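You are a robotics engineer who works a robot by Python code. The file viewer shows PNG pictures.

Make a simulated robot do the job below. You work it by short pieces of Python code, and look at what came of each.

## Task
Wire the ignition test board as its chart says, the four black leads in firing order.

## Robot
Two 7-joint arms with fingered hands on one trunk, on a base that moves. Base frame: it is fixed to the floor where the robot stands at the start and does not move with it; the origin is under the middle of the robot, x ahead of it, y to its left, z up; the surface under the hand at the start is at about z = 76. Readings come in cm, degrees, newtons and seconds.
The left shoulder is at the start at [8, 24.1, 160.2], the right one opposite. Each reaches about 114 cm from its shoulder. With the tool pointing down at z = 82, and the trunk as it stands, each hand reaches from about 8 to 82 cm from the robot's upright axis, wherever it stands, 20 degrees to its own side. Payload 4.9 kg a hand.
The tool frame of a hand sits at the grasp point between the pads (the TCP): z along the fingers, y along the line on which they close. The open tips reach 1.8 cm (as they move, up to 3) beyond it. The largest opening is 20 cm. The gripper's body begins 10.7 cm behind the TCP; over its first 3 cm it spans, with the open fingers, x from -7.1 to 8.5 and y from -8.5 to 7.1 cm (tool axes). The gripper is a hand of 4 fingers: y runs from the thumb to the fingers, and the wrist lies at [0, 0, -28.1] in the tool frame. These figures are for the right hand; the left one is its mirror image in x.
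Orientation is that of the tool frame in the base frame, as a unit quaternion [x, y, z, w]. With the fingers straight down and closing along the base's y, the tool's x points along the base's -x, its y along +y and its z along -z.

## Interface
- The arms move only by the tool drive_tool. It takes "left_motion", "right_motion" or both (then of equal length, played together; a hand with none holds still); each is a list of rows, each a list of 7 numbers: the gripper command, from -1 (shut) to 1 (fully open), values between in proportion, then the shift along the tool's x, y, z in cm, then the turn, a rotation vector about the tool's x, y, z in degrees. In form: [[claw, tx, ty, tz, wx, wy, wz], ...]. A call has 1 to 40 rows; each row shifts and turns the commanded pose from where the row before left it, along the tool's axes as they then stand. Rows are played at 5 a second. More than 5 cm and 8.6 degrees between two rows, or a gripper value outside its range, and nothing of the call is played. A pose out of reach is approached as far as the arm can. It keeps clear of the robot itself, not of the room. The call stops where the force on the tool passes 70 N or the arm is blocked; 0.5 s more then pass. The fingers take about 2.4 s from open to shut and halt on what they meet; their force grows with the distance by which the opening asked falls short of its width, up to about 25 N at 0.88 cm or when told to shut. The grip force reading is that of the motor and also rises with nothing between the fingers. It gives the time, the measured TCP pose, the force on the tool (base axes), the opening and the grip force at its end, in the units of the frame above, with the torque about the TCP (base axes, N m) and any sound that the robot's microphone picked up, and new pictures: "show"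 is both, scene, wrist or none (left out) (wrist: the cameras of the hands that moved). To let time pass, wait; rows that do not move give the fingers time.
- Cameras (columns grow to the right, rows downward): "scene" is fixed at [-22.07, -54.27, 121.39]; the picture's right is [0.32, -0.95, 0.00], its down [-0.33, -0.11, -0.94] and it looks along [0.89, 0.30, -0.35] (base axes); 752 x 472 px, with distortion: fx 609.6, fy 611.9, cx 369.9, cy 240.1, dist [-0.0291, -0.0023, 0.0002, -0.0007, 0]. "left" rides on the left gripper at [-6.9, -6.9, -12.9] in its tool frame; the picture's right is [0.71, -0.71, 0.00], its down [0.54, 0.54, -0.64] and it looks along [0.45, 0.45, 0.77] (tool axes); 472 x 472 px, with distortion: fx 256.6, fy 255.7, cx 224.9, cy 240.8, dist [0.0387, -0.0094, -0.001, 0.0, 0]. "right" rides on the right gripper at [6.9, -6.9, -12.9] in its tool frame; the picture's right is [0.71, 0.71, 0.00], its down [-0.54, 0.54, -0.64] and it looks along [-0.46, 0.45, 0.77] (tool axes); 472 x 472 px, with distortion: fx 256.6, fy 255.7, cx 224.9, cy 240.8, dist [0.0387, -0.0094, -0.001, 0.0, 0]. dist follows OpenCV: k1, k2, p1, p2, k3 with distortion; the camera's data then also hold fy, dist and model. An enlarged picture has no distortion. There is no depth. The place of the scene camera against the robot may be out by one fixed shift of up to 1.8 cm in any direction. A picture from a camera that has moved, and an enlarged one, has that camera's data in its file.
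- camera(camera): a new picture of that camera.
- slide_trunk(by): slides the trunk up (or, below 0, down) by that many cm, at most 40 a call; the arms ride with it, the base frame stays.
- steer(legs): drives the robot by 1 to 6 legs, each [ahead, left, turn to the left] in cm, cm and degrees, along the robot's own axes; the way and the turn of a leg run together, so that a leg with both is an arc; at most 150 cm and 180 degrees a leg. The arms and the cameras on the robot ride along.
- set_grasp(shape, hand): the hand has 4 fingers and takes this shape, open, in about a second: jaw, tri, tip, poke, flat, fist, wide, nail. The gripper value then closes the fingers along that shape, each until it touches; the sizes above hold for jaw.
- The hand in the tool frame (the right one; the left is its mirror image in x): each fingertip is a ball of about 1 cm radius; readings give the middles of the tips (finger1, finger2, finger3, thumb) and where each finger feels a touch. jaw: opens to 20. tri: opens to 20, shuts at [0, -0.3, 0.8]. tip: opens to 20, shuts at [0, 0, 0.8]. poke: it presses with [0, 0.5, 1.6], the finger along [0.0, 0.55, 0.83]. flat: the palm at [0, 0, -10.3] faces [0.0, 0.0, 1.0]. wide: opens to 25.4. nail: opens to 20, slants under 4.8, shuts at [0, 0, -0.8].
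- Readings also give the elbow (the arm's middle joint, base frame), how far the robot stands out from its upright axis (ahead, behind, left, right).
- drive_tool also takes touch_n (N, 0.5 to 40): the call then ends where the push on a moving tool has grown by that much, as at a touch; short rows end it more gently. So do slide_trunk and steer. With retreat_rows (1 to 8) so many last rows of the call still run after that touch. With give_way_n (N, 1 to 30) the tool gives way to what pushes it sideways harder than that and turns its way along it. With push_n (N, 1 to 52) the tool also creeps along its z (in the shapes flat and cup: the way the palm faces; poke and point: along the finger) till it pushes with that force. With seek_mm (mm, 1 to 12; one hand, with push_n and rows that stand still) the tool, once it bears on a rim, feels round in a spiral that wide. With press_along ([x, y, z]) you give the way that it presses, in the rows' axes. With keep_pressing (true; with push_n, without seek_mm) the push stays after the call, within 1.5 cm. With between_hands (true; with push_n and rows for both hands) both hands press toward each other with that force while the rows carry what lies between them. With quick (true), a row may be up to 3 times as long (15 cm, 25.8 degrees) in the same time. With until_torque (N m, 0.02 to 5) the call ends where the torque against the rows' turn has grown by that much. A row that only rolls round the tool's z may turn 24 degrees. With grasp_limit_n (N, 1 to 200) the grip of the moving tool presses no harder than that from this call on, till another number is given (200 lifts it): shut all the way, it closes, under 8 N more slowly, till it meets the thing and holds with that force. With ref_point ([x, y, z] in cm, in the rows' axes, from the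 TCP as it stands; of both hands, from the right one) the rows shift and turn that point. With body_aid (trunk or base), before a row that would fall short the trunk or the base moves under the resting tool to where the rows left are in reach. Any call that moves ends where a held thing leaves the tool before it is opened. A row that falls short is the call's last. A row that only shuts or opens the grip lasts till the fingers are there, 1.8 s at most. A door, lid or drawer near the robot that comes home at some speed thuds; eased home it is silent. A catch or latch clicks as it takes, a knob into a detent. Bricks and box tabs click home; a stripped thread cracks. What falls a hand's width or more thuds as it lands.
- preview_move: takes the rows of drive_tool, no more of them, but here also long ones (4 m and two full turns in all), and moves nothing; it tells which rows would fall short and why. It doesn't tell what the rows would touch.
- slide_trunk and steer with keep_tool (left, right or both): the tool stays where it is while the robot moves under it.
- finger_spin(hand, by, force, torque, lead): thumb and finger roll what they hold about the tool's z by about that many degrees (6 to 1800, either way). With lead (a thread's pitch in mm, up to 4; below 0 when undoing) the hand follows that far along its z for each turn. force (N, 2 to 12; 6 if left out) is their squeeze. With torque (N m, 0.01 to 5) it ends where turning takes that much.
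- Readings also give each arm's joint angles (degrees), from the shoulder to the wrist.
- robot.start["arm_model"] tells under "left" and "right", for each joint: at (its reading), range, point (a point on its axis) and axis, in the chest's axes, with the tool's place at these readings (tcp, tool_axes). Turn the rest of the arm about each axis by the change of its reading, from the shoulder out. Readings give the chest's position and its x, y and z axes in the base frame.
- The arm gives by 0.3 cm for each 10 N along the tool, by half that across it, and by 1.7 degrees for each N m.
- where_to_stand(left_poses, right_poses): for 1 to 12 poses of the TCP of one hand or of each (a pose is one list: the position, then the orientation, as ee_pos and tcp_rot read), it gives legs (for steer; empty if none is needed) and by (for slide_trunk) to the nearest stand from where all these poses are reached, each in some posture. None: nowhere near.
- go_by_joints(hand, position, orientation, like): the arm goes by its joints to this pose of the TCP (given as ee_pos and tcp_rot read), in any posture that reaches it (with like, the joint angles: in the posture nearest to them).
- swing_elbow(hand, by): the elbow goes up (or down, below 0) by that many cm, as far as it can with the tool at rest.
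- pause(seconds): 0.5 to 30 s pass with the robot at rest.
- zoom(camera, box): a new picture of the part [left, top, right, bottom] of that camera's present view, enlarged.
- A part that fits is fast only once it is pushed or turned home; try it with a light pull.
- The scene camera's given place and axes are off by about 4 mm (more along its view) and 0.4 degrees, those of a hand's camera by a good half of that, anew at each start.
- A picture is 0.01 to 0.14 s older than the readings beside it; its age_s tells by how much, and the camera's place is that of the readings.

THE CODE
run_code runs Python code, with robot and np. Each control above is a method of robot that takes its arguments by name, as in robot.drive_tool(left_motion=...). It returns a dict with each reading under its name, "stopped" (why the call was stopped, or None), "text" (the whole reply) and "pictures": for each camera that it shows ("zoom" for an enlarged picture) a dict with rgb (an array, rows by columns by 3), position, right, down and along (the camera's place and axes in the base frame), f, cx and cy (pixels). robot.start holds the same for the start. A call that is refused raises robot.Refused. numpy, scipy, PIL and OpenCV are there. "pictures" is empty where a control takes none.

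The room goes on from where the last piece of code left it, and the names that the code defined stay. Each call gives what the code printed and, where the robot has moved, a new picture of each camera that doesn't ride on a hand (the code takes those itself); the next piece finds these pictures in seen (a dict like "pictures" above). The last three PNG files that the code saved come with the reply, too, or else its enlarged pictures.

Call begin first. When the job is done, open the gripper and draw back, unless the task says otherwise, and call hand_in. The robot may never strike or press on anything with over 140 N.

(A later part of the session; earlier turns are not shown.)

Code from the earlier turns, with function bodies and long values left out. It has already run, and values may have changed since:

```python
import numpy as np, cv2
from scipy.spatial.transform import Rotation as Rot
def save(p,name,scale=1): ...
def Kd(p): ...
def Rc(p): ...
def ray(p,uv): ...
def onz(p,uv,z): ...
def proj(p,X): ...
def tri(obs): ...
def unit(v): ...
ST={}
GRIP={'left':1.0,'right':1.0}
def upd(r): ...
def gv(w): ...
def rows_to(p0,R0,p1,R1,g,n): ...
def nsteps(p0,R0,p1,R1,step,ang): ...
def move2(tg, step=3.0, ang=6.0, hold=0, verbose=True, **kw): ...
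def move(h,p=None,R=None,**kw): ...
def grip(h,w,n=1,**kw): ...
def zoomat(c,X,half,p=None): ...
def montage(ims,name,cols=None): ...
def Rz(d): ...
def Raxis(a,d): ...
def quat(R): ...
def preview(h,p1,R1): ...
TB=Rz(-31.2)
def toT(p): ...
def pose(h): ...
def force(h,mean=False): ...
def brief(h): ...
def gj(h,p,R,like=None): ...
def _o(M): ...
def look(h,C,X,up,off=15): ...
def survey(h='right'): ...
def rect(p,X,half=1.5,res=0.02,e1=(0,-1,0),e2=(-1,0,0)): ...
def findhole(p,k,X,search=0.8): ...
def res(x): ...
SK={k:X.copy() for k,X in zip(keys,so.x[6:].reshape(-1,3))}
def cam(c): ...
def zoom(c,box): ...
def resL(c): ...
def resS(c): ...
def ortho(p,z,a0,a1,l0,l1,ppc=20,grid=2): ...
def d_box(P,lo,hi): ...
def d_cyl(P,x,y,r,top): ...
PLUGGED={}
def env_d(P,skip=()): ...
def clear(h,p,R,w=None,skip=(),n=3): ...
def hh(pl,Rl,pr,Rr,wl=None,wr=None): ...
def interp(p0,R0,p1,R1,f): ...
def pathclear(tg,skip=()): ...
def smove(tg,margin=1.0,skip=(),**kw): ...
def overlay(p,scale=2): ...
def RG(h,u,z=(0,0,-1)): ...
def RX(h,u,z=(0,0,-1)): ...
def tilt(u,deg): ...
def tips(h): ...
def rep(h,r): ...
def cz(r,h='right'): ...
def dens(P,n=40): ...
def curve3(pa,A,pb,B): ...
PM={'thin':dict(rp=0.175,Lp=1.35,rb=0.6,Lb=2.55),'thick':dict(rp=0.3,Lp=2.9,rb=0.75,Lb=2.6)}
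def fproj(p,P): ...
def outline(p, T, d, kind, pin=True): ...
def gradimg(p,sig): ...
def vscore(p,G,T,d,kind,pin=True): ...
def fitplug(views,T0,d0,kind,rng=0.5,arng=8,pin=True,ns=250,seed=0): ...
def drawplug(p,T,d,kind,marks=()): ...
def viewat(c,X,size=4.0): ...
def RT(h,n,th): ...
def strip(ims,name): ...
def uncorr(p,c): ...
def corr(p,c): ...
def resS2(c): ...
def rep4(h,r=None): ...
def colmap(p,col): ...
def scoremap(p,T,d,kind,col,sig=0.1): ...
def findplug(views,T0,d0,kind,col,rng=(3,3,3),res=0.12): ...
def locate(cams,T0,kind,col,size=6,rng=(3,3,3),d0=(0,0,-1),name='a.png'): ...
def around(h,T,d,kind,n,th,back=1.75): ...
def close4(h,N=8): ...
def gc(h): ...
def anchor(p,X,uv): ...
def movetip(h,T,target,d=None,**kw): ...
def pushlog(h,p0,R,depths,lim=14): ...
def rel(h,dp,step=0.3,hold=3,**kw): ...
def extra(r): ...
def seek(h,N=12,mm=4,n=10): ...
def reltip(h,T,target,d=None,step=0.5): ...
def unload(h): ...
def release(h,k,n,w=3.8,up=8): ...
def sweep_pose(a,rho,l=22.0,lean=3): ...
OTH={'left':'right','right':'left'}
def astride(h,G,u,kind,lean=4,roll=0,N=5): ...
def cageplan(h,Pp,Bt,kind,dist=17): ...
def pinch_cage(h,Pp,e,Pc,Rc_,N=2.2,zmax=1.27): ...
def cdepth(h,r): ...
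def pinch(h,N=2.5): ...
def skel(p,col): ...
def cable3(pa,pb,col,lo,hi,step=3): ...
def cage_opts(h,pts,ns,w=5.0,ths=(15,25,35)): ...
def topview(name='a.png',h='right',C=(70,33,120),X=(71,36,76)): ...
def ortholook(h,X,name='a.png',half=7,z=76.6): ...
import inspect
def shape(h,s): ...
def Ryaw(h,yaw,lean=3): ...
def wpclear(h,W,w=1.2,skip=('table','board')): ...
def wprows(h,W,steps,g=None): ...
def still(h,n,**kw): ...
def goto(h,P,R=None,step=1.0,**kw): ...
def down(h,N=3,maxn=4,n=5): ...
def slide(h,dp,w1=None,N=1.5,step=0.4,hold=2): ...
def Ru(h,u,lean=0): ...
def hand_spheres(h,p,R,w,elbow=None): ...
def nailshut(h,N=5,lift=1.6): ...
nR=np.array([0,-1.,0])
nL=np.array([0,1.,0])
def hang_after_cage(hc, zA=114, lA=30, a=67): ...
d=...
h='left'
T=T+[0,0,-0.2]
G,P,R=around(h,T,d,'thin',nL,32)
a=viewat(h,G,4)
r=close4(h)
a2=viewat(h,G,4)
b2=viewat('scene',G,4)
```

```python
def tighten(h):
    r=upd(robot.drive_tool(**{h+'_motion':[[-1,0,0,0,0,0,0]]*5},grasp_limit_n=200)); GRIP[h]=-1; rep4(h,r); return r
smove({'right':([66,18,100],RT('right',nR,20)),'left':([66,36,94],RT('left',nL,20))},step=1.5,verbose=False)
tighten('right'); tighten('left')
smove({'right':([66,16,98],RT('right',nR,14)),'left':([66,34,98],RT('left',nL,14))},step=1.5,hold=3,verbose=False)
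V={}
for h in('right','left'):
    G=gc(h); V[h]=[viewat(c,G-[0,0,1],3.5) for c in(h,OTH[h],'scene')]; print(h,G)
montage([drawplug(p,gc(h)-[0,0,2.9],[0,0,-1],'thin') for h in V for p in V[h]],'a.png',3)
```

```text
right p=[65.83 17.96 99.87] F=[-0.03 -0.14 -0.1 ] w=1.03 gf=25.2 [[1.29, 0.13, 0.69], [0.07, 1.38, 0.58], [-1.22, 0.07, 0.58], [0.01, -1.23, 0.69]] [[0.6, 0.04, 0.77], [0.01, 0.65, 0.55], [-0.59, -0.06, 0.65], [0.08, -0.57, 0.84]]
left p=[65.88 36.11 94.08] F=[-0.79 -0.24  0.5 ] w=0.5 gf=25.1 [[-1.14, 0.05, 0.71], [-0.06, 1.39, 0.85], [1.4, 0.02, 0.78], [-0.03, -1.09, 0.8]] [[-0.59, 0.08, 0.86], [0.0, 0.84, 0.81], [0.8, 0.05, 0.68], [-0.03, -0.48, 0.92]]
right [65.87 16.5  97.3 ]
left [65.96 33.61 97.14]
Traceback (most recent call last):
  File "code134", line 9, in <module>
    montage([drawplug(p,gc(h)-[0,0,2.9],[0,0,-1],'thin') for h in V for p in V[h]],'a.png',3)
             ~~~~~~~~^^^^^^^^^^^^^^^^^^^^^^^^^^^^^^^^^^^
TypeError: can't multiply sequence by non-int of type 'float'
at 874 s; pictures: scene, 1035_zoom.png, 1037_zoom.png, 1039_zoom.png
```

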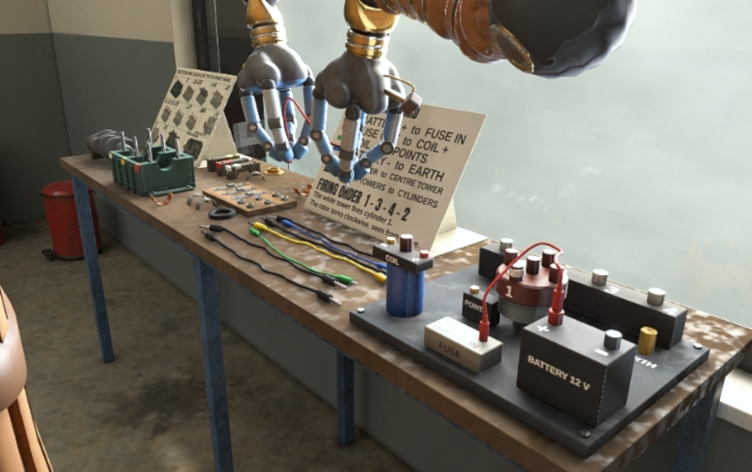

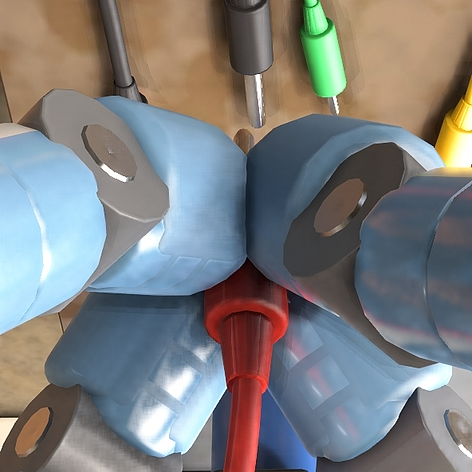

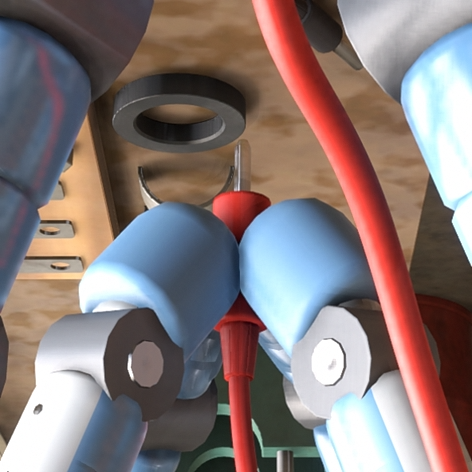

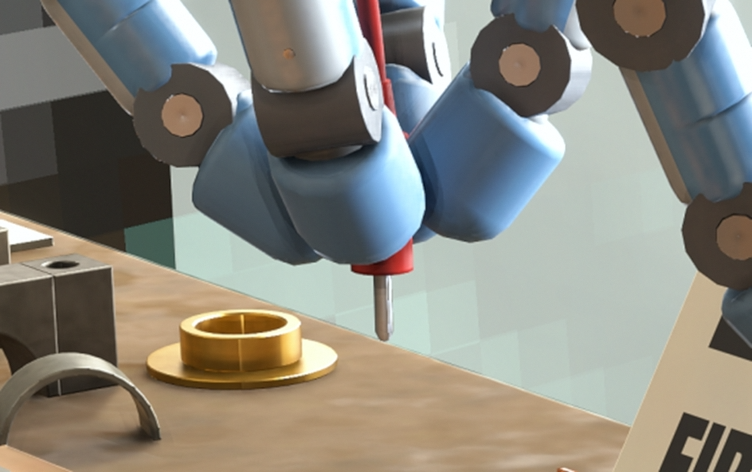

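```python
DZ=np.array([0,0,-1.])
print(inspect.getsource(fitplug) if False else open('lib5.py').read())
montage([drawplug(p,gc(h)-[0,0,2.9],DZ,'thin') for h in V for p in V[h]],'a.png',3)
```

```text
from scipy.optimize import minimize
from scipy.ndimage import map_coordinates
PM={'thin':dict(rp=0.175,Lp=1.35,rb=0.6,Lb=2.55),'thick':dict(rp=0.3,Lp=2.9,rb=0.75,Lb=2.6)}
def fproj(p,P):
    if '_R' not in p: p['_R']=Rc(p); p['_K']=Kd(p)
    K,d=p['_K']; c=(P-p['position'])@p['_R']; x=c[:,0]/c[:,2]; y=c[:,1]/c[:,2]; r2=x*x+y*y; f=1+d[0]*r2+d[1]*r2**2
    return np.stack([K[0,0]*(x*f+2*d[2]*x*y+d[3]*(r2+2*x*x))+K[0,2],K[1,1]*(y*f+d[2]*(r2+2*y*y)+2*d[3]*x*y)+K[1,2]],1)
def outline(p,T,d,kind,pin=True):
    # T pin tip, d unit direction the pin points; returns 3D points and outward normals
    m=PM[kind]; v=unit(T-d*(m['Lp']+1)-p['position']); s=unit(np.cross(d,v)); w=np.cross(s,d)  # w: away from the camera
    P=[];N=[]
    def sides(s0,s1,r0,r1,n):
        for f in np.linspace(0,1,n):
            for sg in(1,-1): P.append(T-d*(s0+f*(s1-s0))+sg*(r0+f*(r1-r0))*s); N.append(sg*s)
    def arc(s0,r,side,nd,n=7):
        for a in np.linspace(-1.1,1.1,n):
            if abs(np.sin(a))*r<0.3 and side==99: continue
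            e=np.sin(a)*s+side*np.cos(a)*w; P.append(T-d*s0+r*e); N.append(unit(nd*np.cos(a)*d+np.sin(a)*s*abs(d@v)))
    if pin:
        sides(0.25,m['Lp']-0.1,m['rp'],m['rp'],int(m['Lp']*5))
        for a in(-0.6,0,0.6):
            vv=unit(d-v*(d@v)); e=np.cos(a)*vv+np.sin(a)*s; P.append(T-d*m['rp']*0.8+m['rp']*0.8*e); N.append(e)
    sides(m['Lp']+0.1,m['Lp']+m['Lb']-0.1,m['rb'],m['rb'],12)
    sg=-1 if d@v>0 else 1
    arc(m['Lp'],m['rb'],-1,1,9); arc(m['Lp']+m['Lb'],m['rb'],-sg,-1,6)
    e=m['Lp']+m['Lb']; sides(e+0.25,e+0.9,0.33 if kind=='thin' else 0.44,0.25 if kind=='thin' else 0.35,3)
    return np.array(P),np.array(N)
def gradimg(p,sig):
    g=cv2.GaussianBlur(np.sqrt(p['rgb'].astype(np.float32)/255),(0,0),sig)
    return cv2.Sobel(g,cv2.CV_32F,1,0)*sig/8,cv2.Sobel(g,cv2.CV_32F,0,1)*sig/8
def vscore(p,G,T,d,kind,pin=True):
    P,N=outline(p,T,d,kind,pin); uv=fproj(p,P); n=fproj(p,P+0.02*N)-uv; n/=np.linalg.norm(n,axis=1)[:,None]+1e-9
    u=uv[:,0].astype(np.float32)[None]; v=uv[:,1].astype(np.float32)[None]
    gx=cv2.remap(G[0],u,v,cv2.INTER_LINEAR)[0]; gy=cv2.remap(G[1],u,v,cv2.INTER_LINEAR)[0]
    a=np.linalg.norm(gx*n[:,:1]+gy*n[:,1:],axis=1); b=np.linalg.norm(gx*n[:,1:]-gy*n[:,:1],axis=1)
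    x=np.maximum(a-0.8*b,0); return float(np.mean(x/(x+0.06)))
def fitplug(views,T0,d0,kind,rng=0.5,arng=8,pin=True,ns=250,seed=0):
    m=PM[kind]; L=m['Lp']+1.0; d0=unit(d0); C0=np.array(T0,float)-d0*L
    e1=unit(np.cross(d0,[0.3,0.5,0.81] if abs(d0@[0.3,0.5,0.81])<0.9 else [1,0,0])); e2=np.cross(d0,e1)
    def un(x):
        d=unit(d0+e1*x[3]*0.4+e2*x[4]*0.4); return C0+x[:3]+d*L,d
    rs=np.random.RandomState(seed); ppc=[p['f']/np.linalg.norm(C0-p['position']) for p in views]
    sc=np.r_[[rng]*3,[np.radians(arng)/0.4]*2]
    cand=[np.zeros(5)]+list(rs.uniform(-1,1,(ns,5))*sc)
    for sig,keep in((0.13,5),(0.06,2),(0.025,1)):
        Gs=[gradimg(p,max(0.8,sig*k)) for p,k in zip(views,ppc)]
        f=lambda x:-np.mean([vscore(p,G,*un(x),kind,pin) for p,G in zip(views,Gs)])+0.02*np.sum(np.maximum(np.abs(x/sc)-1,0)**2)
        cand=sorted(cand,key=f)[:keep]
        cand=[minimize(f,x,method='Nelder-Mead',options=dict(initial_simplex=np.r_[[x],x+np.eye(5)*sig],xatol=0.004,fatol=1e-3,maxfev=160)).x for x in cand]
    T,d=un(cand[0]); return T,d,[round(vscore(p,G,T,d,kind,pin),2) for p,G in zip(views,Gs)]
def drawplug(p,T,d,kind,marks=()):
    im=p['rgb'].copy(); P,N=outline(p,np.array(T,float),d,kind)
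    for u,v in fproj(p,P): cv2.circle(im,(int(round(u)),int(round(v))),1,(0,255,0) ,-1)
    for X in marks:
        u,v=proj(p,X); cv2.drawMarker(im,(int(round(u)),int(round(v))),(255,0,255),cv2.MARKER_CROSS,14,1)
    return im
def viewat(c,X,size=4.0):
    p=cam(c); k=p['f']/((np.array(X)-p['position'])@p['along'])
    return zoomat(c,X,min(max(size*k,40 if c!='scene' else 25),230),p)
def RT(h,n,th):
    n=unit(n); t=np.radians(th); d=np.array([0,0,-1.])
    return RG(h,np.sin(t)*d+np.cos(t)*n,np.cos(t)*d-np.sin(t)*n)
at 874 s; pictures: none, as the robot has not moved
```

```python
def sq(im):
    im=im['rgb'] if isinstance(im,dict) else im; H,W=im.shape[:2]
    return im[:,(W-H)//2:(W-H)//2+H] if W>H else im
def grid(ims,name,cols=3): montage([sq(i) for i in ims],name,cols)
def inhand(h,kind,cams=None,L0=None,views=None):
    G=gc(h); L0=L0 or PM[kind]['Lp']+1.6
    vs=views or [viewat(c,G-[0,0,L0-1.9],3.5 if kind=='thin' else 4.2) for c in (cams or (h,OTH[h],'scene'))]
    fits=[];N=[]
    for p in vs:
        T,d,sc=fitplug([p],G+DZ*L0,DZ,kind,rng=0.45,arng=8,ns=150); fits.append((T,d,sc[0])); N.append(unit(np.cross(T-p['position'],d))*sc[0])
    d=np.linalg.svd(np.array(N))[2][-1]; d*=-np.sign(d[2])
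    Ls=[]
    for p,(T,_,sc) in zip(vs,fits):
        o=p['position']; v=unit(T-o); A=np.array([d,-v]).T; x=np.linalg.lstsq(A,o-G,rcond=None)[0]; Ls.append(round(x[0],2))
    print(h,'d',d,'L',Ls,'scores',[f[2] for f in fits],'tilts',[np.round(f[1][:2],2).tolist() for f in fits])
    return d,Ls,[drawplug(p,T,dd,kind) for p,(T,dd,_) in zip(vs,fits)]
ims=[];IH={}
for h in('right','left'):
    d,Ls,im=inhand(h,'thin',views=V[h]); ims+=im; IH[h]=(d,Ls)
grid(ims,'a.png')
```

```text
right d [ 0.13  0.27 -0.95] L [np.float64(1.96), np.float64(2.87), np.float64(3.48)] scores [0.28, 0.32, 0.24] tilts [[-0.02, 0.23], [0.22, -0.04], [-0.06, 0.04]]
left d [-0.03  0.01 -1.  ] L [np.float64(2.45), np.float64(2.96), np.float64(3.0)] scores [0.26, 0.2, 0.35] tilts [[-0.01, -0.13], [-0.07, 0.0], [-0.08, -0.07]]
at 874 s; pictures: a.png
```

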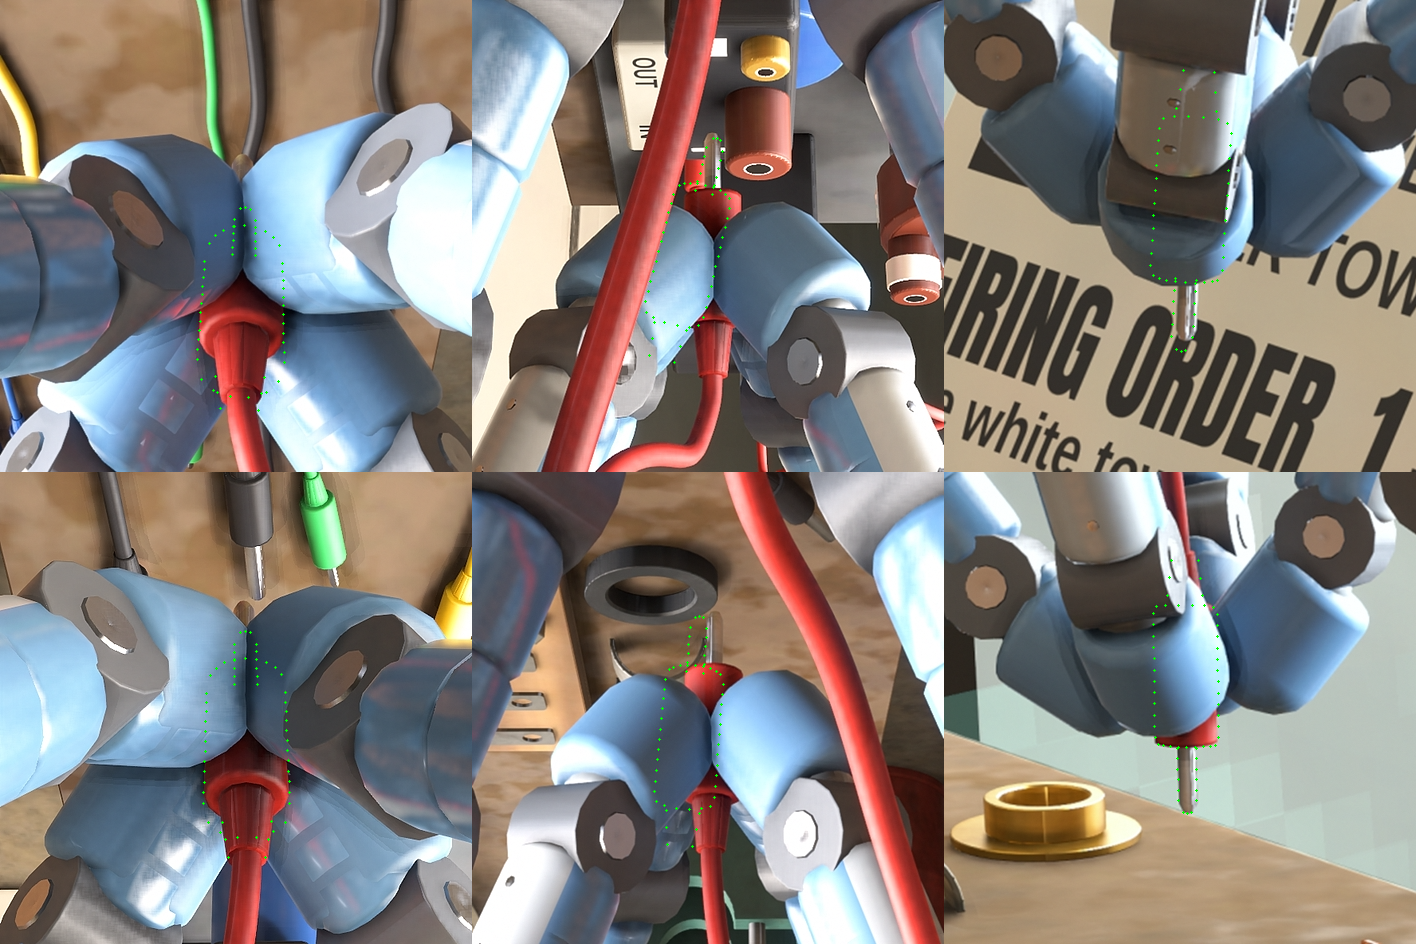

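```python
def axis2(h,pa,pb,ta,tb,ea,eb):
    T,e1=tri([(pa,ta),(pb,tb)]); E,e2=tri([(pa,ea),(pb,eb)]); d=unit(T-E); G=gc(h)
    print(h,'tip',T,e1,'tail',E,e2,'len',round(np.linalg.norm(T-E),2),'d',d,'tip-gc',T-G); return T,d
TR,dR=axis2('right',V['right'][0],V['right'][1],(241,156),(240,135),(241,392),(240,373))
TL,dL=axis2('left',V['left'][0],V['left'][1],(245,131),(242,141),(246,384),(240,375))
def seated(h,k,n,th=14,kind='thin',Lg=2.9):
    R=RT(h,n,th); G=np.array(SK[k])+[0,0,Lg-PM[kind]['Lp']]; return G-0.8*R[:,2],R
def nopts(h,k,kind='thin',Lg=2.9,ws=(0.8,3.8)):
    for an in range(0,360,20):
        n=np.array([np.cos(np.radians(an)),np.sin(np.radians(an)),0]); P,R=seated(h,k,n,14,kind,Lg)
        print(an,np.round(n[:2],2),[clear(h,P+[0,0,0.5*i],R,w,skip=(k,),n=2) for i,w in enumerate(ws)])
print(PLUGGED); nopts('right','fout'); print(); nopts('left','coil+')
```

```text
right tip [65.89 16.81 94.26] [0.08 0.08] tail [65.9  16.58 99.09] [0.09 0.09] len 4.84 d [-0.    0.05 -1.  ] tip-gc [ 0.02  0.32 -3.04]
left tip [65.98 33.71 94.06] [0.08 0.08] tail [66.01 33.74 98.92] [0.09 0.09] len 4.86 d [-0.01 -0.01 -1.  ] tip-gc [ 0.02  0.1  -3.08]
{'bat+': True, 'fin': True}
0 [1. 0.] [[(0.33, 'fuse'), (0.65, 'tw')], [(0.4, 'tw'), (0.61, 'fuse')]]
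20 [0.94 0.34] [[(0.2, 'dist'), (0.26, 'plate')], [(-0.15, 'plate'), (-0.07, 'dist')]]
40 [0.77 0.64] [[(-0.64, 'plate'), (-0.39, 'coil+')], [(-1.24, 'plate'), (-0.6, 'coil+')]]
60 [0.5  0.87] [[(-0.72, 'plate'), (0.33, 'fuse')], [(-0.95, 'plate'), (0.75, 'fuse')]]
80 [0.17 0.98] [[(0.33, 'fuse'), (1.16, 'plate')], [(0.61, 'fuse'), (1.46, 'plate')]]
100 [-0.17  0.98] [[(-0.22, 'plate'), (-0.03, 'coil+')], [(-0.53, 'plate'), (-0.17, 'coil+')]]
120 [-0.5   0.87] [[(-0.74, 'plate'), (0.16, 'coil+')], [(-1.32, 'plate'), (-0.21, 'coil+')]]
140 [-0.77  0.64] [[(-0.34, 'plate'), (0.33, 'fuse')], [(-0.49, 'plate'), (0.47, 'plug_fin')]]
160 [-0.94  0.34] [[(0.33, 'fuse'), (1.4, 'plug_fin')], [(0.57, 'fuse'), (0.95, 'plug_fin')]]
180 [-1.  0.] [[(0.33, 'fuse'), (1.89, 'plate')], [(0.57, 'fuse'), (1.8, 'plate')]]
200 [-0.94 -0.34] [[(0.33, 'fuse'), (1.3, 'plate')], [(0.57, 'fuse'), (1.11, 'plug_fin')]]
220 [-0.77 -0.64] [[(-0.03, 'plug_fin'), (0.33, 'fuse')], [(-0.43, 'plug_fin'), (0.57, 'fuse')]]
240 [-0.5  -0.87] [[(-0.2, 'plug_fin'), (0.33, 'fuse')], [(-0.45, 'plug_fin'), (0.57, 'fuse')]]
260 [-0.17 -0.98] [[(0.33, 'fuse'), (1.04, 'plug_fin')], [(0.57, 'fuse'), (1.17, 'plug_fin')]]
280 [ 0.17 -0.98] [[(0.33, 'fuse'), (0.72, 'plug_bat+')], [(0.57, 'fuse'), (1.08, 'dist')]]
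300 [ 0.5  -0.87] [[(-0.17, 'plug_fin'), (0.15, 'tw')], [(-0.39, 'plug_fin'), (-0.27, 'tw')]]
320 [ 0.77 -0.64] [[(-0.08, 'plug_fin'), (0.33, 'fuse')], [(-0.48, 'plug_fin'), (0.3, 'dist')]]
340 [ 0.94 -0.34] [[(0.33, 'fuse'), (1.27, 'plug_fin')], [(0.57, 'fuse'), (1.03, 'plug_fin')]]

0 [1. 0.] [[(0.74, 'coilT'), (1.06, 'plate')], [(0.71, 'coilT'), (1.61, 'plate')]]
20 [0.94 0.34] [[(0.26, 'coilT'), (1.05, 'plate')], [(-0.27, 'coilT'), (1.33, 'plate')]]
40 [0.77 0.64] [[(-0.12, 'coilT'), (1.05, 'plate')], [(-0.82, 'coilT'), (1.3, 'plate')]]
60 [0.5  0.87] [[(-0.16, 'coilT'), (1.05, 'plate')], [(-0.82, 'coilT'), (1.3, 'plate')]]
80 [0.17 0.98] [[(0.17, 'coilT'), (1.05, 'plate')], [(-0.07, 'coilT'), (1.3, 'plate')]]
100 [-0.17  0.98] [[(0.4, 'coilT'), (1.05, 'plate')], [(0.3, 'coilT'), (1.3, 'plate')]]
120 [-0.5   0.87] [[(-0.08, 'coilT'), (1.05, 'plate')], [(-0.64, 'coilT'), (1.3, 'plate')]]
140 [-0.77  0.64] [[(-0.17, 'coilT'), (1.05, 'plate')], [(-0.82, 'coilT'), (1.3, 'plate')]]
160 [-0.94  0.34] [[(0.09, 'coilT'), (1.05, 'plate')], [(-0.61, 'coilT'), (1.3, 'plate')]]
180 [-1.  0.] [[(0.61, 'coilT'), (1.05, 'plate')], [(0.34, 'coilT'), (1.3, 'plate')]]
200 [-0.94 -0.34] [[(0.51, 'coilT'), (1.05, 'plate')], [(0.37, 'coilT'), (1.3, 'plate')]]
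220 [-0.77 -0.64] [[(0.3, 'coilT'), (1.05, 'plate')], [(0.17, 'coilT'), (1.3, 'plate')]]
240 [-0.5  -0.87] [[(0.32, 'coilT'), (1.05, 'plate')], [(0.17, 'coilT'), (1.3, 'plate')]]
260 [-0.17 -0.98] [[(0.58, 'coilT'), (1.05, 'plate')], [(0.48, 'coilT'), (1.34, 'plate')]]
280 [ 0.17 -0.98] [[(0.72, 'coilT'), (1.05, 'plate')], [(0.74, 'coilT'), (1.57, 'plate')]]
300 [ 0.5  -0.87] [[(0.4, 'coilT'), (1.06, 'plate')], [(0.21, 'coilT'), (1.79, 'plate')]]
320 [ 0.77 -0.64] [[(0.28, 'coilT'), (1.06, 'plate')], [(0.17, 'coilT'), (1.85, 'plate')]]
340 [ 0.94 -0.34] [[(0.4, 'coilT'), (1.06, 'plate')], [(0.22, 'coilT'), (1.74, 'plate')]]
at 874 s; pictures: none, as the robot has not moved
```

```python
TIP={};AX={}
def store(h,T,d):
    p,R=pose(h); TIP[h]=R.T@(T-p); AX[h]=R.T@d; print(h,'TIP',TIP[h],'AX',AX[h])
store('right',TR,dR); store('left',TL,dL)
def tipnow(h):
    p,R=pose(h); return p+R@TIP[h],R@AX[h]
def nvec(an): return np.array([np.cos(np.radians(an)),np.sin(np.radians(an)),0])
def upright(h,X,an):
    R=RT(h,nvec(an),14); d=R@AX[h]; ax=np.cross(d,DZ)
    if np.linalg.norm(ax)>1e-5: R=Rot.from_rotvec(unit(ax)*np.arccos(np.clip(d@DZ,-1,1))).as_matrix()@R
    return np.array(X,float)-R@TIP[h],R
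def tail(h,P=None,R=None,kind='thin'):
    if P is None: P,R=pose(h)
    return P+R@(TIP[h]-AX[h]*(PM[kind]['Lp']+PM[kind]['Lb']+1.0))
S=np.array(SK['fout'])
tg1={'right':upright('right',[63,2,97],225),'left':upright('left',[67,20,97],90)}
tg2={'right':upright('right',S+[-1.5,0.5,13],188),'left':upright('left',[69,10,97],80)}
tg3={'right':upright('right',S+[0,0,1.2],188),'left':upright('left',[69,7.5,93],80)}
for tg in(tg1,tg2,tg3):
    print([preview(h,*tg[h])['text'][:60] for h in tg],round(np.linalg.norm(tail('left',*tg['left'])-tail('right',*tg['right'])),1),round(hh(*tg['left'],*tg['right']),1))
smove(tg1,step=2,verbose=False); smove(tg2,step=2,hold=2,verbose=False)
save(viewat('scene',[66,-5,92],17),'a.png',1.6)
```

```text
right TIP [ 0.33 -0.23  3.83] AX [ 0.14 -0.13  0.98]
left TIP [-0.45 -0.47  3.77] AX [-0.17 -0.17  0.97]
['every row is in reach\nright fingertips at the last pose, as ', 'every row is in reach\nleft fingertips at the last pose, as n'] 18.4 8.8
['every row is in reach\nright fingertips at the last pose, as ', 'left hand would fall short: row 3 (row 3: the arm would meet'] 18.4 9.1
['every row is in reach\nright fingertips at the last pose, as ', 'left hand would fall short: row 3 (row 3: the arm would meet'] 19.2 6.3
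at 879 s; pictures: scene, a.png
```

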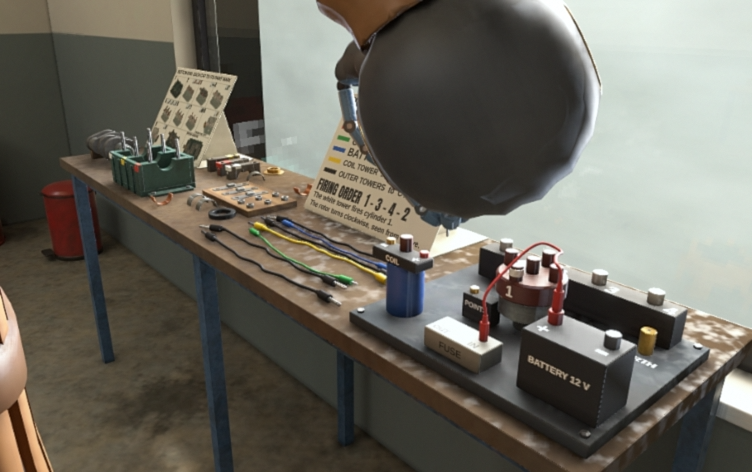

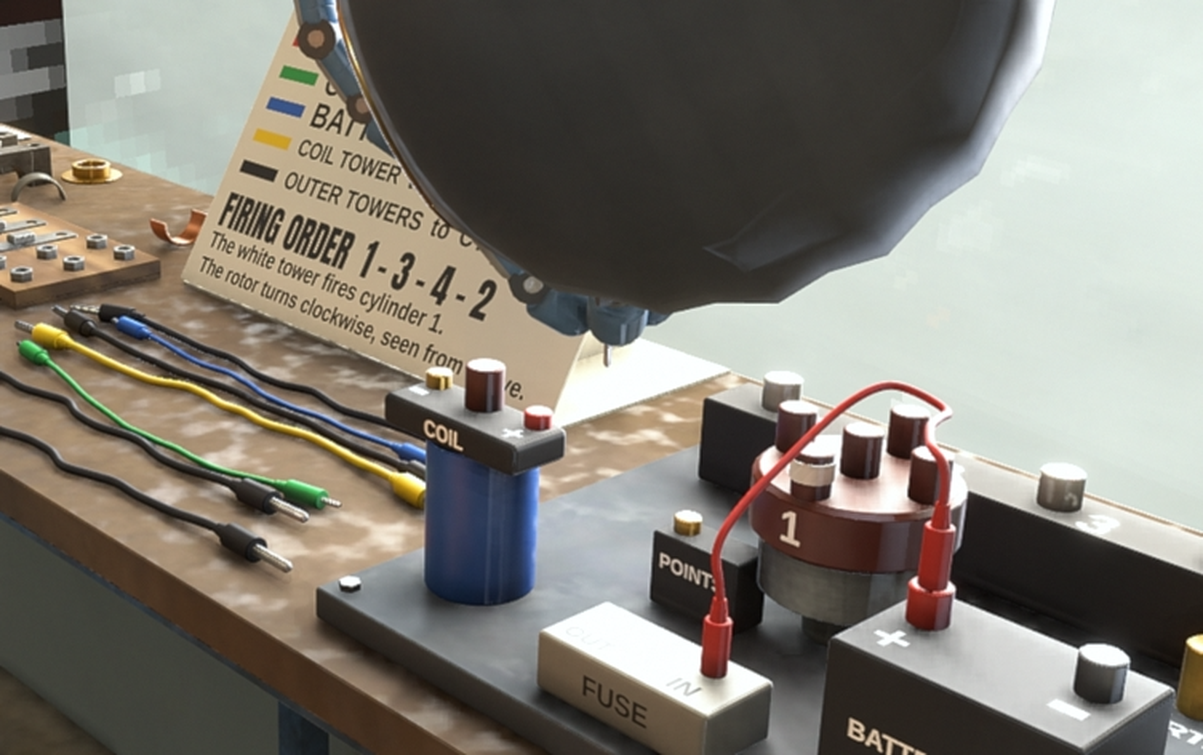

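```python
def elbow(h,by):
    r=upd(robot.swing_elbow(hand=h,by=by)); print('elbow',h,TB.T@np.array(ST[h+'_elbow']),ST[h+'_joint angles'],r['stopped']); return r
elbow('right',15)
smove({'right':upright('right',S+[-0.7,0,6],188),'left':upright('left',[69,8,94],80)},step=1.5,verbose=False,margin=0.5)
smove({'right':upright('right',S+[0,0,1.2],188)},step=1.0,hold=3,margin=0.5)
def hoverlook(h,k,cams=None,size=2.6,name='a.png'):
    S=np.array(SK[k]); T,d=tipnow(h); ims=[];vs=[]
    for c in cams or (h,'scene',OTH[h]):
        p=viewat(c,(S+T)/2,size); vs.append(p); im=p['rgb'].copy()
        sc,uv,_=findhole(p,k,S); Xs=onz(p,uv,S[2]); print(c,'hole score',round(sc,1),'uv',uv,'at',Xs,'tip-hole',T-Xs,'tip uv',proj(p,T))
        for X,col in((T,(0,255,0)),(Xs,(255,0,255)),([T[0],T[1],S[2]],(0,255,255))):
            u,v=proj(p,X); cv2.drawMarker(im,(int(round(u)),int(round(v))),col,cv2.MARKER_CROSS,12,1)
        ims.append(im)
    strip(ims,name); return vs
vs=hoverlook('right','fout')
```

```text
elbow right [ 45.6  -47.45 131.57] [61.6, 60.8, -123.5, 127.7, 36.3, -81.8, 25.3] None
right p=[64.79 -8.32 85.96] F=[0.8 0.6 0. ] w=1.03 gf=25.3 q=[60.4, 55.4, -129.4, 112.7, 30.5, -70.8, 22.7] err=0.34cm 0.4deg
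right hole score -0.4 uv [277.37 222.85] at [65.39 -7.52 80.92] tip-hole [-0.27 -0.71  1.2 ] tip uv [223.92 262.04]
scene hole score 0.2 uv [358.02 244.51] at [65.57 -7.4  80.92] tip-hole [-0.45 -0.83  1.2 ] tip uv [382.92 201.1 ]
left hole score 0.2 uv [213.31 227.51] at [64.47 -8.26 80.92] tip-hole [0.65 0.03 1.2 ] tip uv [237.52 259.02]
at 884 s; pictures: scene, a.png
```

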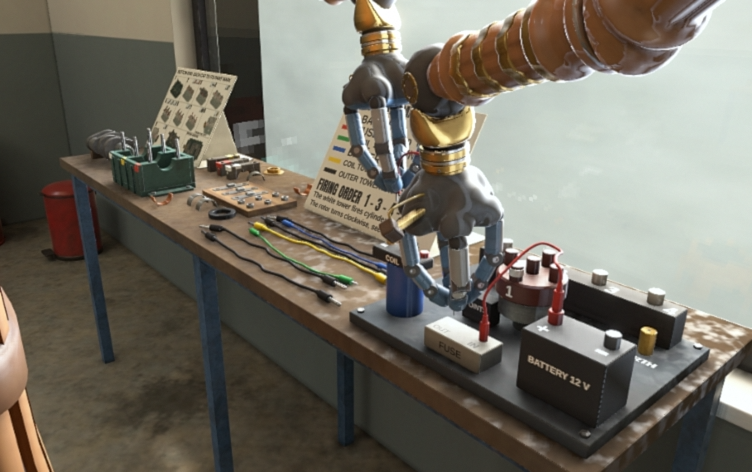

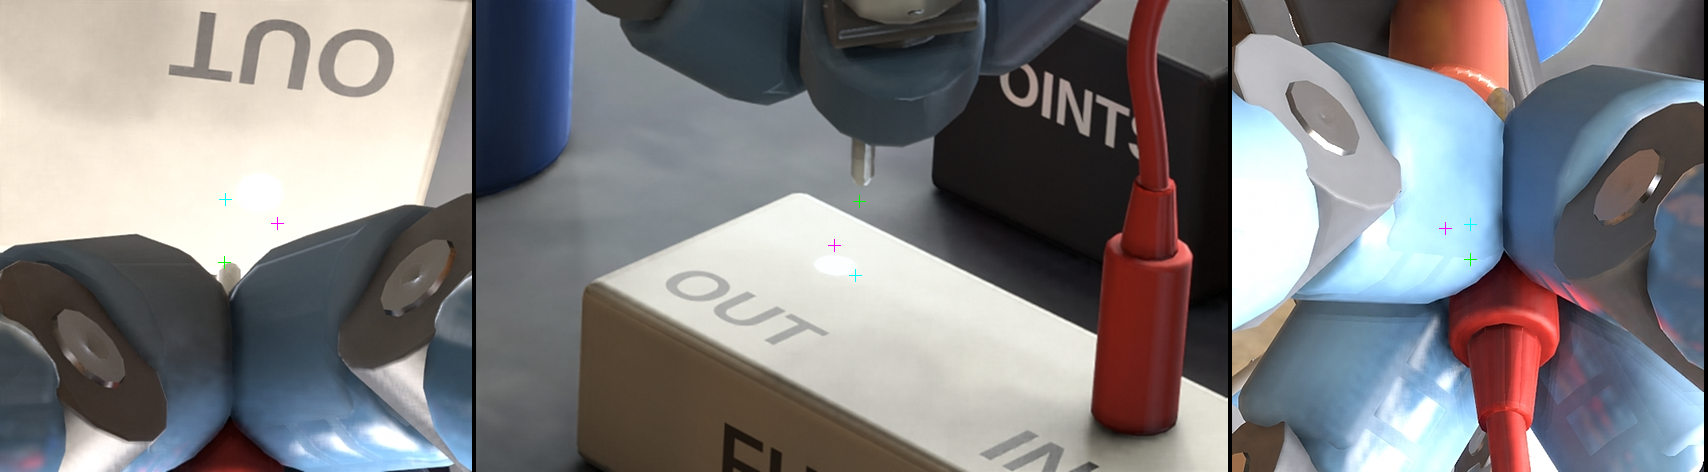

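```python
def offs(k,obs):
    S=np.array(SK[k]); o=[(anchor(p,S,us)[0],ut) for p,us,ut in obs]; T,e=tri(o); print('tip-socket',T-S,e); return T-S
e=offs('fout',[(vs[0],(260,192),(229,266)),(vs[1],(359,265),(389,185))])
print(onz(vs[0],(260,192),S[2])-tipnow('right')[0])
rel('right',[-e[0],-e[1],0.5-e[2]],hold=3)
vs=hoverlook('right','fout',cams=('right','scene'),size=2)
```

```text
tip-socket [ 0.09 -0.38  1.42] [0.03 0.03]
[-0.18  0.42 -1.2 ]
rel [-0.09  0.38 -0.92] got [-0.13  0.24 -0.83] F [0.09 0.05 0.04] 
right hole score -1.1 uv [210.05 271.35] at [65.89 -8.18 80.92] tip-hole [-0.9   0.18  0.37] tip uv [233.47 236.85]
scene hole score -0.2 uv [405.33 236.18] at [65.71 -7.92 80.92] tip-hole [-0.72 -0.08  0.37] tip uv [376.24 230.2 ]
at 886 s; pictures: scene, a.png
```

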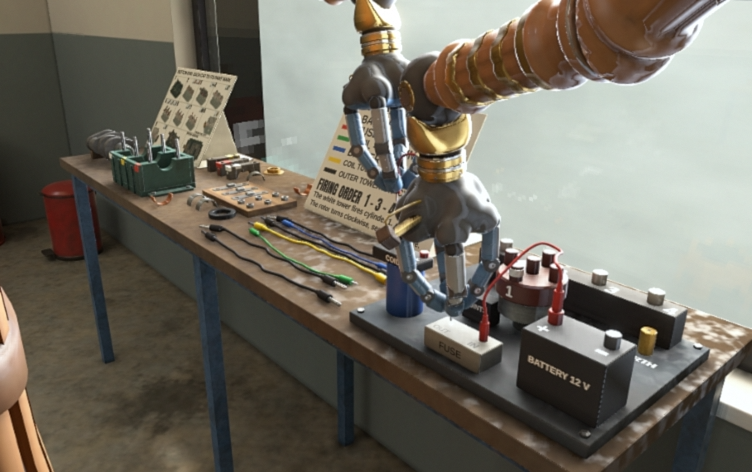

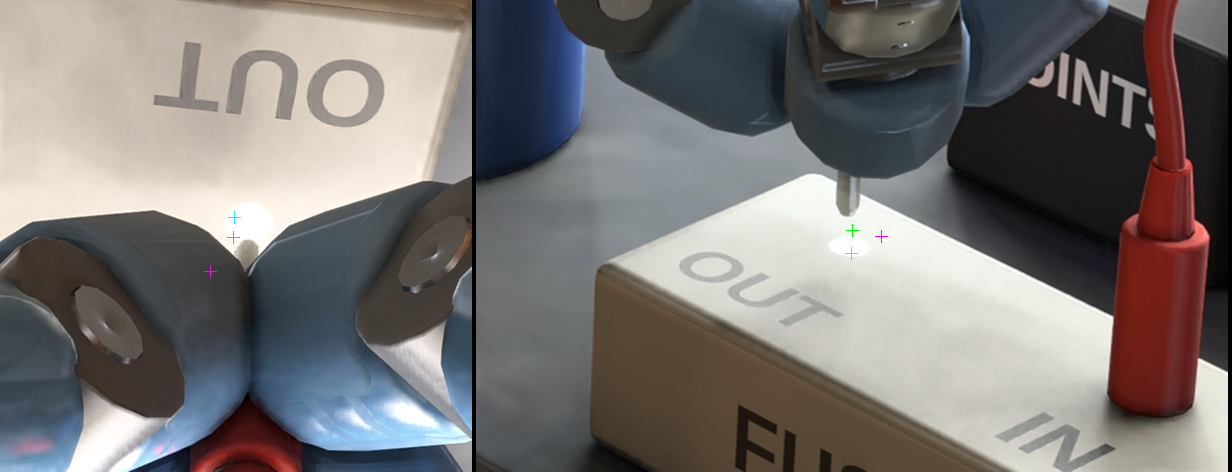

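```python
def pushhome(h,N2=22):
    z0=pose(h)[0][2]; r=seek(h,N=12,mm=4); snap='snap' in r['text']
    if not snap:
        r=seek(h,N=N2,mm=0); snap='snap' in r['text']
    print('sank',round(z0-pose(h)[0][2],2),'snap',snap,'tip',tipnow(h)[0]); rep4(h,r); return snap
ok=pushhome('right')
strip([viewat('scene',S+[0,0,1.5],3),viewat('right',S+[0,0,1],3)],'a.png')
```

```text
seek [ 0.16  0.28 -1.83] [ 0.14 -1.2   0.5 ] 892.0 ['the right tool went since the first touch: [0.08, 0.02, -0.52]', 'heard: snap', 'stopped in row 10 (right hand): it sank and bears again, or is held from two sides; the commanded pose is now the measured one']
sank 1.83 snap True tip [65.15 -7.78 79.46]
right p=[64.82 -7.8  83.3 ] F=[ 0.14 -1.2   0.5 ] w=1.0 gf=25.4 [[1.17, 0.14, 0.73], [-0.03, 1.32, 0.73], [-1.35, 0.0, 0.79], [0.01, -1.23, 0.69]] [[0.59, 0.03, 0.82], [0.06, 0.67, 0.65], [-0.6, 0.0, 0.74], [-0.01, -0.46, 0.73]]
at 892 s; pictures: scene, a.png
```

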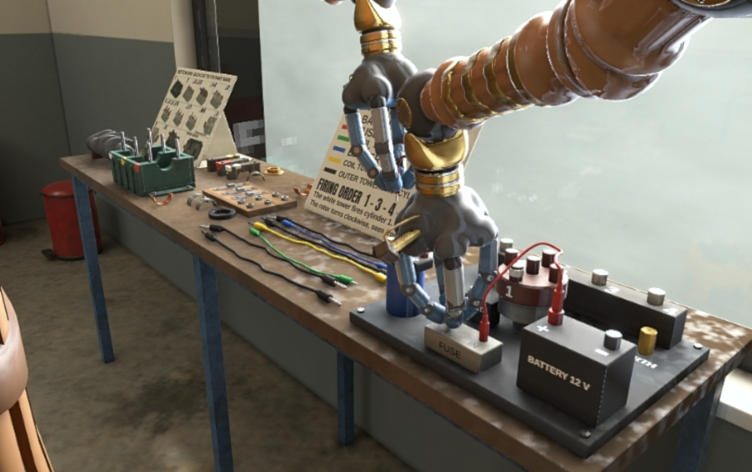

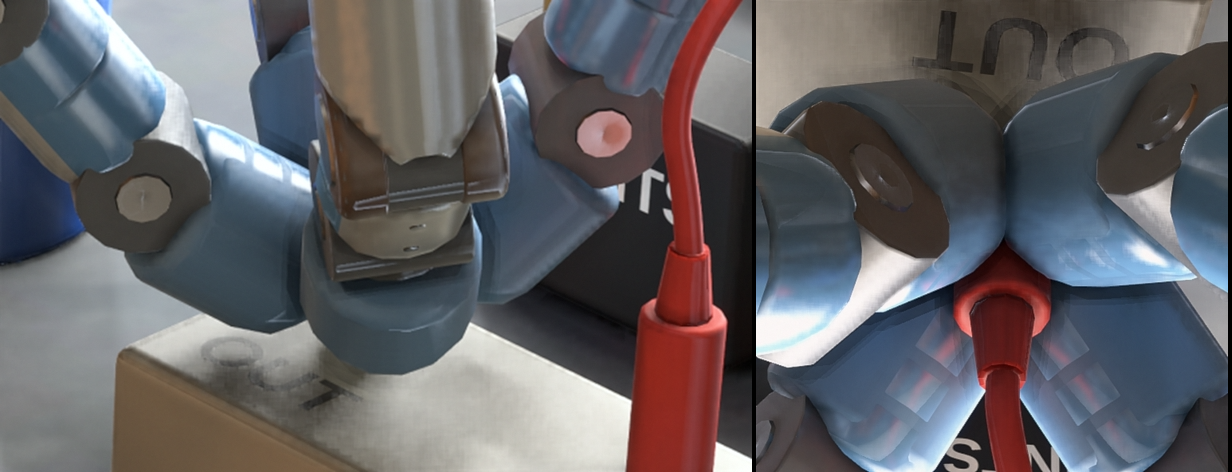

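```python
release('right','fout',nvec(188))
p,R=pose('right'); print(force('left'))
smove({'right':(p+[-6,-3,6],R)},step=1.5,hold=1)
strip([viewat('scene',[66,-4,90],13),cam('right')],'a.png')
```

```text
rel [0.  0.  0.5] got [-0.11 -0.2   0.38] F [ 0.17  0.1  -0.1 ] 
right p=[61.87 -7.98 91.66] F=[0.58 0.   0.2 ] w=3.76 gf=0.1 q=[62.5, 57.6, -129.3, 122.8, 30.3, -78.3, 25.8] err=0.40cm 0.0deg
[-0.27 -0.52 -0.6 ]
right p=[ 55.91 -11.35  97.72] F=[-0.2  -0.24  0.2 ] w=3.76 gf=0.0 q=[69.7, 63.2, -133.4, 136.4, 29.6, -82.6, 28.8] err=0.38cm 0.0deg
at 900 s; pictures: scene, a.png
```

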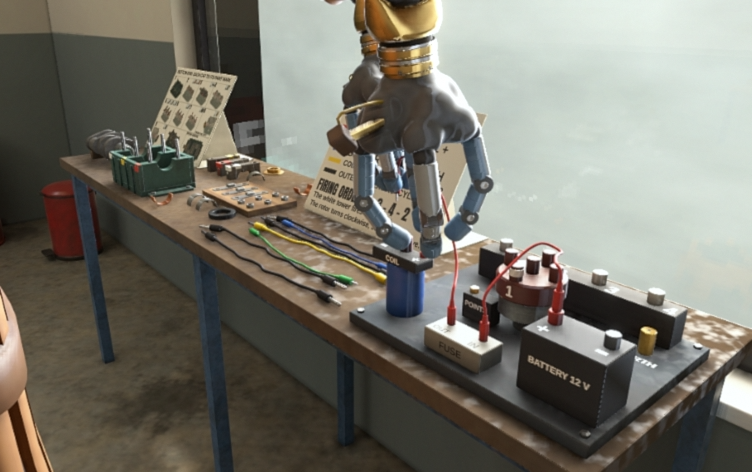

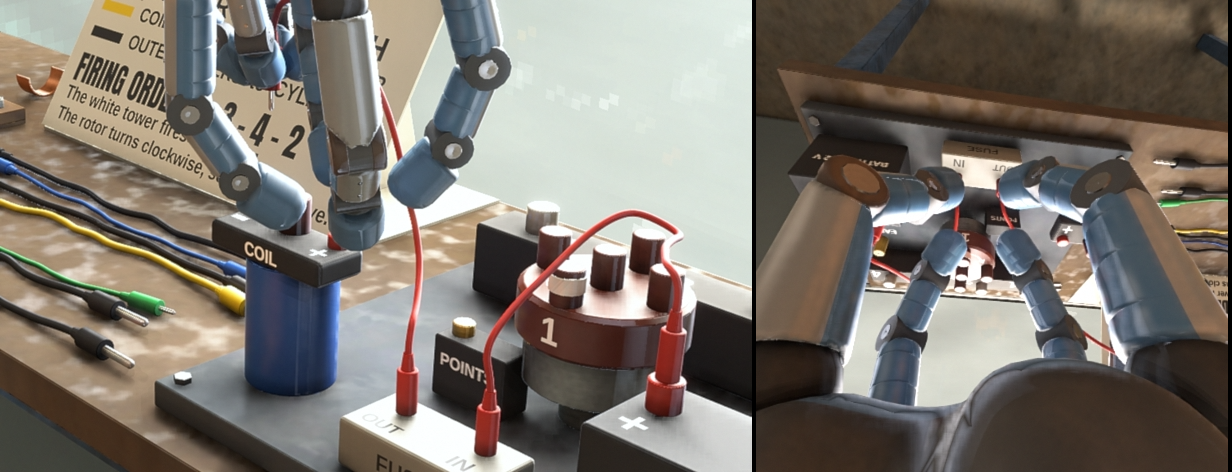

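```python
smove({'right':([62,-24,108],RT('right',nvec(255),14))},step=3,verbose=False)
S=np.array(SK['coil+']); F=np.array(SK['fout'])+[0,0,3.6]
for tg in(upright('left',[66.5,4,94.5],45),upright('left',S+[0,0,4],0)):
    print(preview('left',*tg)['text'][:80],np.linalg.norm(tail('left',*tg)-F)); smove({'left':tg},step=1.5,ang=5,verbose=False)
smove({'left':upright('left',S+[0,0,1.2],0)},step=1,hold=3,margin=0.5)
vs=hoverlook('left','coil+',size=2.2); save(viewat('scene',[66,-4,90],13),'b.png')
```

```text
every row is in reach
left fingertips at the last pose, as now bent (base frame) 19.090984732914603
every row is in reach
left fingertips at the last pose, as now bent (base frame) 15.330941407033631
left p=[67.75  0.34 93.55] F=[-0.46  0.19 -0.7 ] w=0.45 gf=17.6 q=[14.1, 65.4, -108.2, 86.8, 79.3, -74.3, -148.7] err=0.18cm 0.4deg
left hole score 166.3 uv [231.78 206.03] at [67.42  0.29 88.44] tip-hole [0.06 0.   1.3 ] tip uv [232.61 273.34]
scene hole score 11.6 uv [339.61 291.35] at [66.78  0.21 88.44] tip-hole [0.7  0.08 1.3 ] tip uv [372.22 199.39]
right hole score 163.6 uv [241.6  218.77] at [67.34  0.11 88.44] tip-hole [0.14 0.18 1.3 ] tip uv [239.   256.07]
at 909 s; pictures: scene, a.png, b.png
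```

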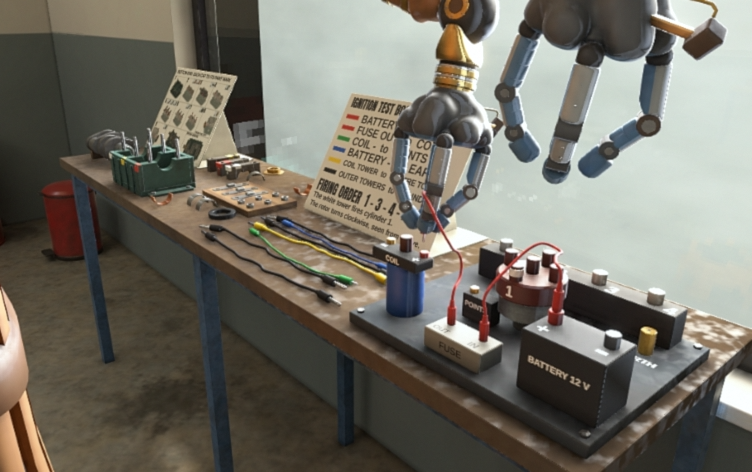

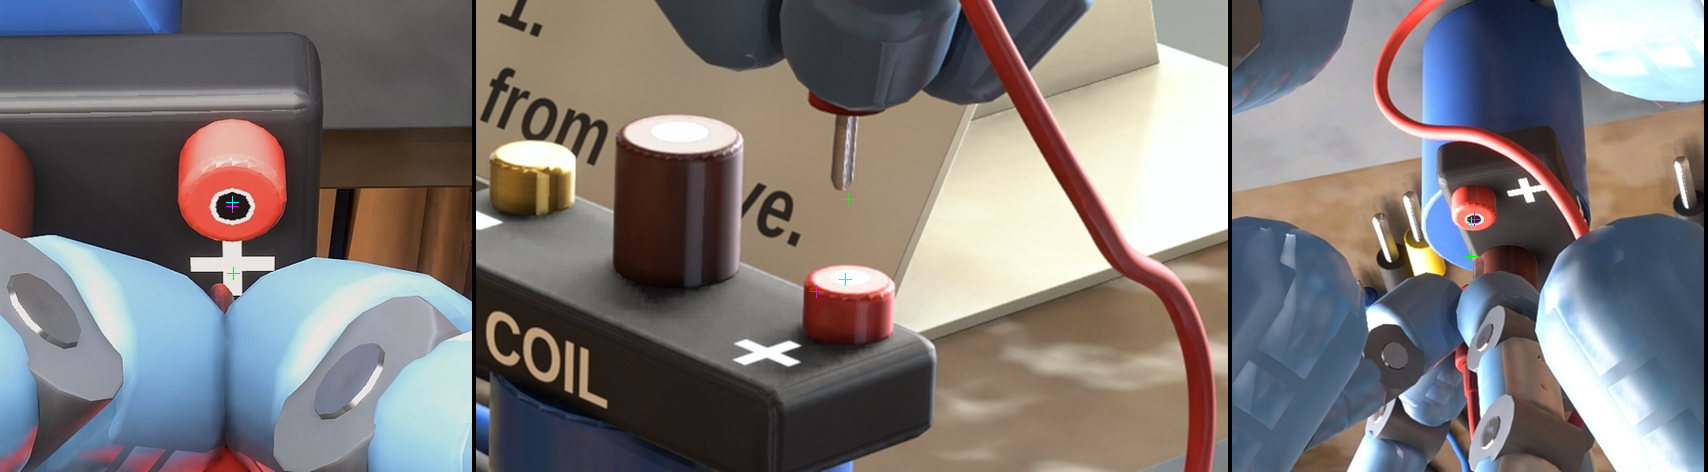

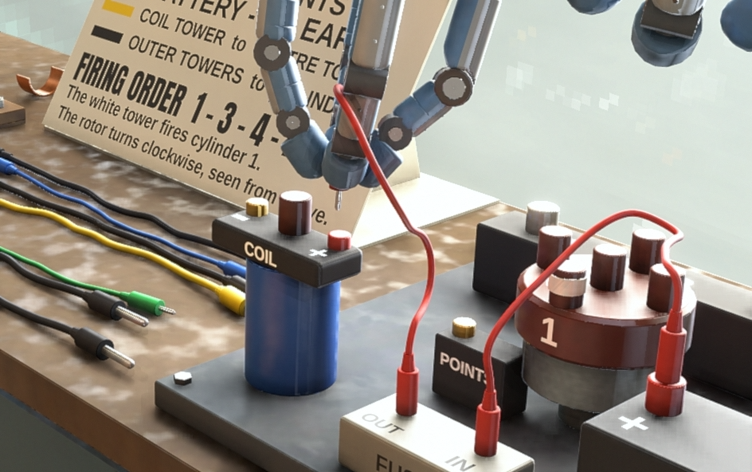

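```python
e=offs('coil+',[(vs[0],(232,206),(222,288)),(vs[1],(373,277),(365,189)),(vs[2],(242,219),(247,258))])
rep4('left')
rel('left',[-e[0],-e[1],0.5-e[2]],hold=3)
vs=hoverlook('left','coil+',size=2,name='b.png')
ok=pushhome('left')
strip([viewat('scene',S+[0,0,1.5],3),viewat('left',S+[0,0,1],3)],'a.png')
```

```text
tip-socket [-0.09  0.15  1.41] [0.02 0.   0.02]
left p=[67.75  0.34 93.55] F=[-0.46  0.19 -0.7 ] w=0.45 gf=17.6 [[-1.21, -0.06, 0.71], [0.0, 1.37, 0.89], [1.27, -0.03, 0.8], [0.05, -1.1, 0.82]] None
rel [ 0.09 -0.15 -0.91] got [ 0.18 -0.1  -0.73] F [-0.26 -0.    0.15] 
left hole score 165.8 uv [233.97 225.45] at [67.54  0.21 88.44] tip-hole [ 0.12 -0.02  0.57] tip uv [235.96 250.04]
scene hole score 12.4 uv [335.3  262.81] at [66.78  0.21 88.44] tip-hole [ 0.88 -0.02  0.57] tip uv [379.07 215.4 ]
right hole score 157.2 uv [241.75 224.68] at [67.34  0.13 88.44] tip-hole [0.32 0.06 0.57] tip uv [232.33 241.8 ]
seek [-0.06 -0.02 -1.68] [-5.25  1.14  6.7 ] 928.0 ['the left tool went since the first touch: [0.01, -0.03, -0.57]']
seek [ 0.12 -0.12 -0.29] [-6.35  1.41 20.4 ] 930.3 []
sank 1.97 snap False tip [67.67  0.04 87.04]
left p=[67.99  0.1  90.85] F=[-6.35  1.41 20.4 ] w=0.48 gf=25.2 [[-1.06, 0.15, 0.59], [0.02, 1.55, 0.97], [1.33, 0.13, 0.8], [-0.09, -1.05, 0.68]] [[-0.49, 0.2, 0.65], [-0.05, 0.91, 0.74], [0.73, 0.19, 0.69], [-0.01, -0.26, 0.78]]
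at 930 s; pictures: scene, b.png, a.png
```

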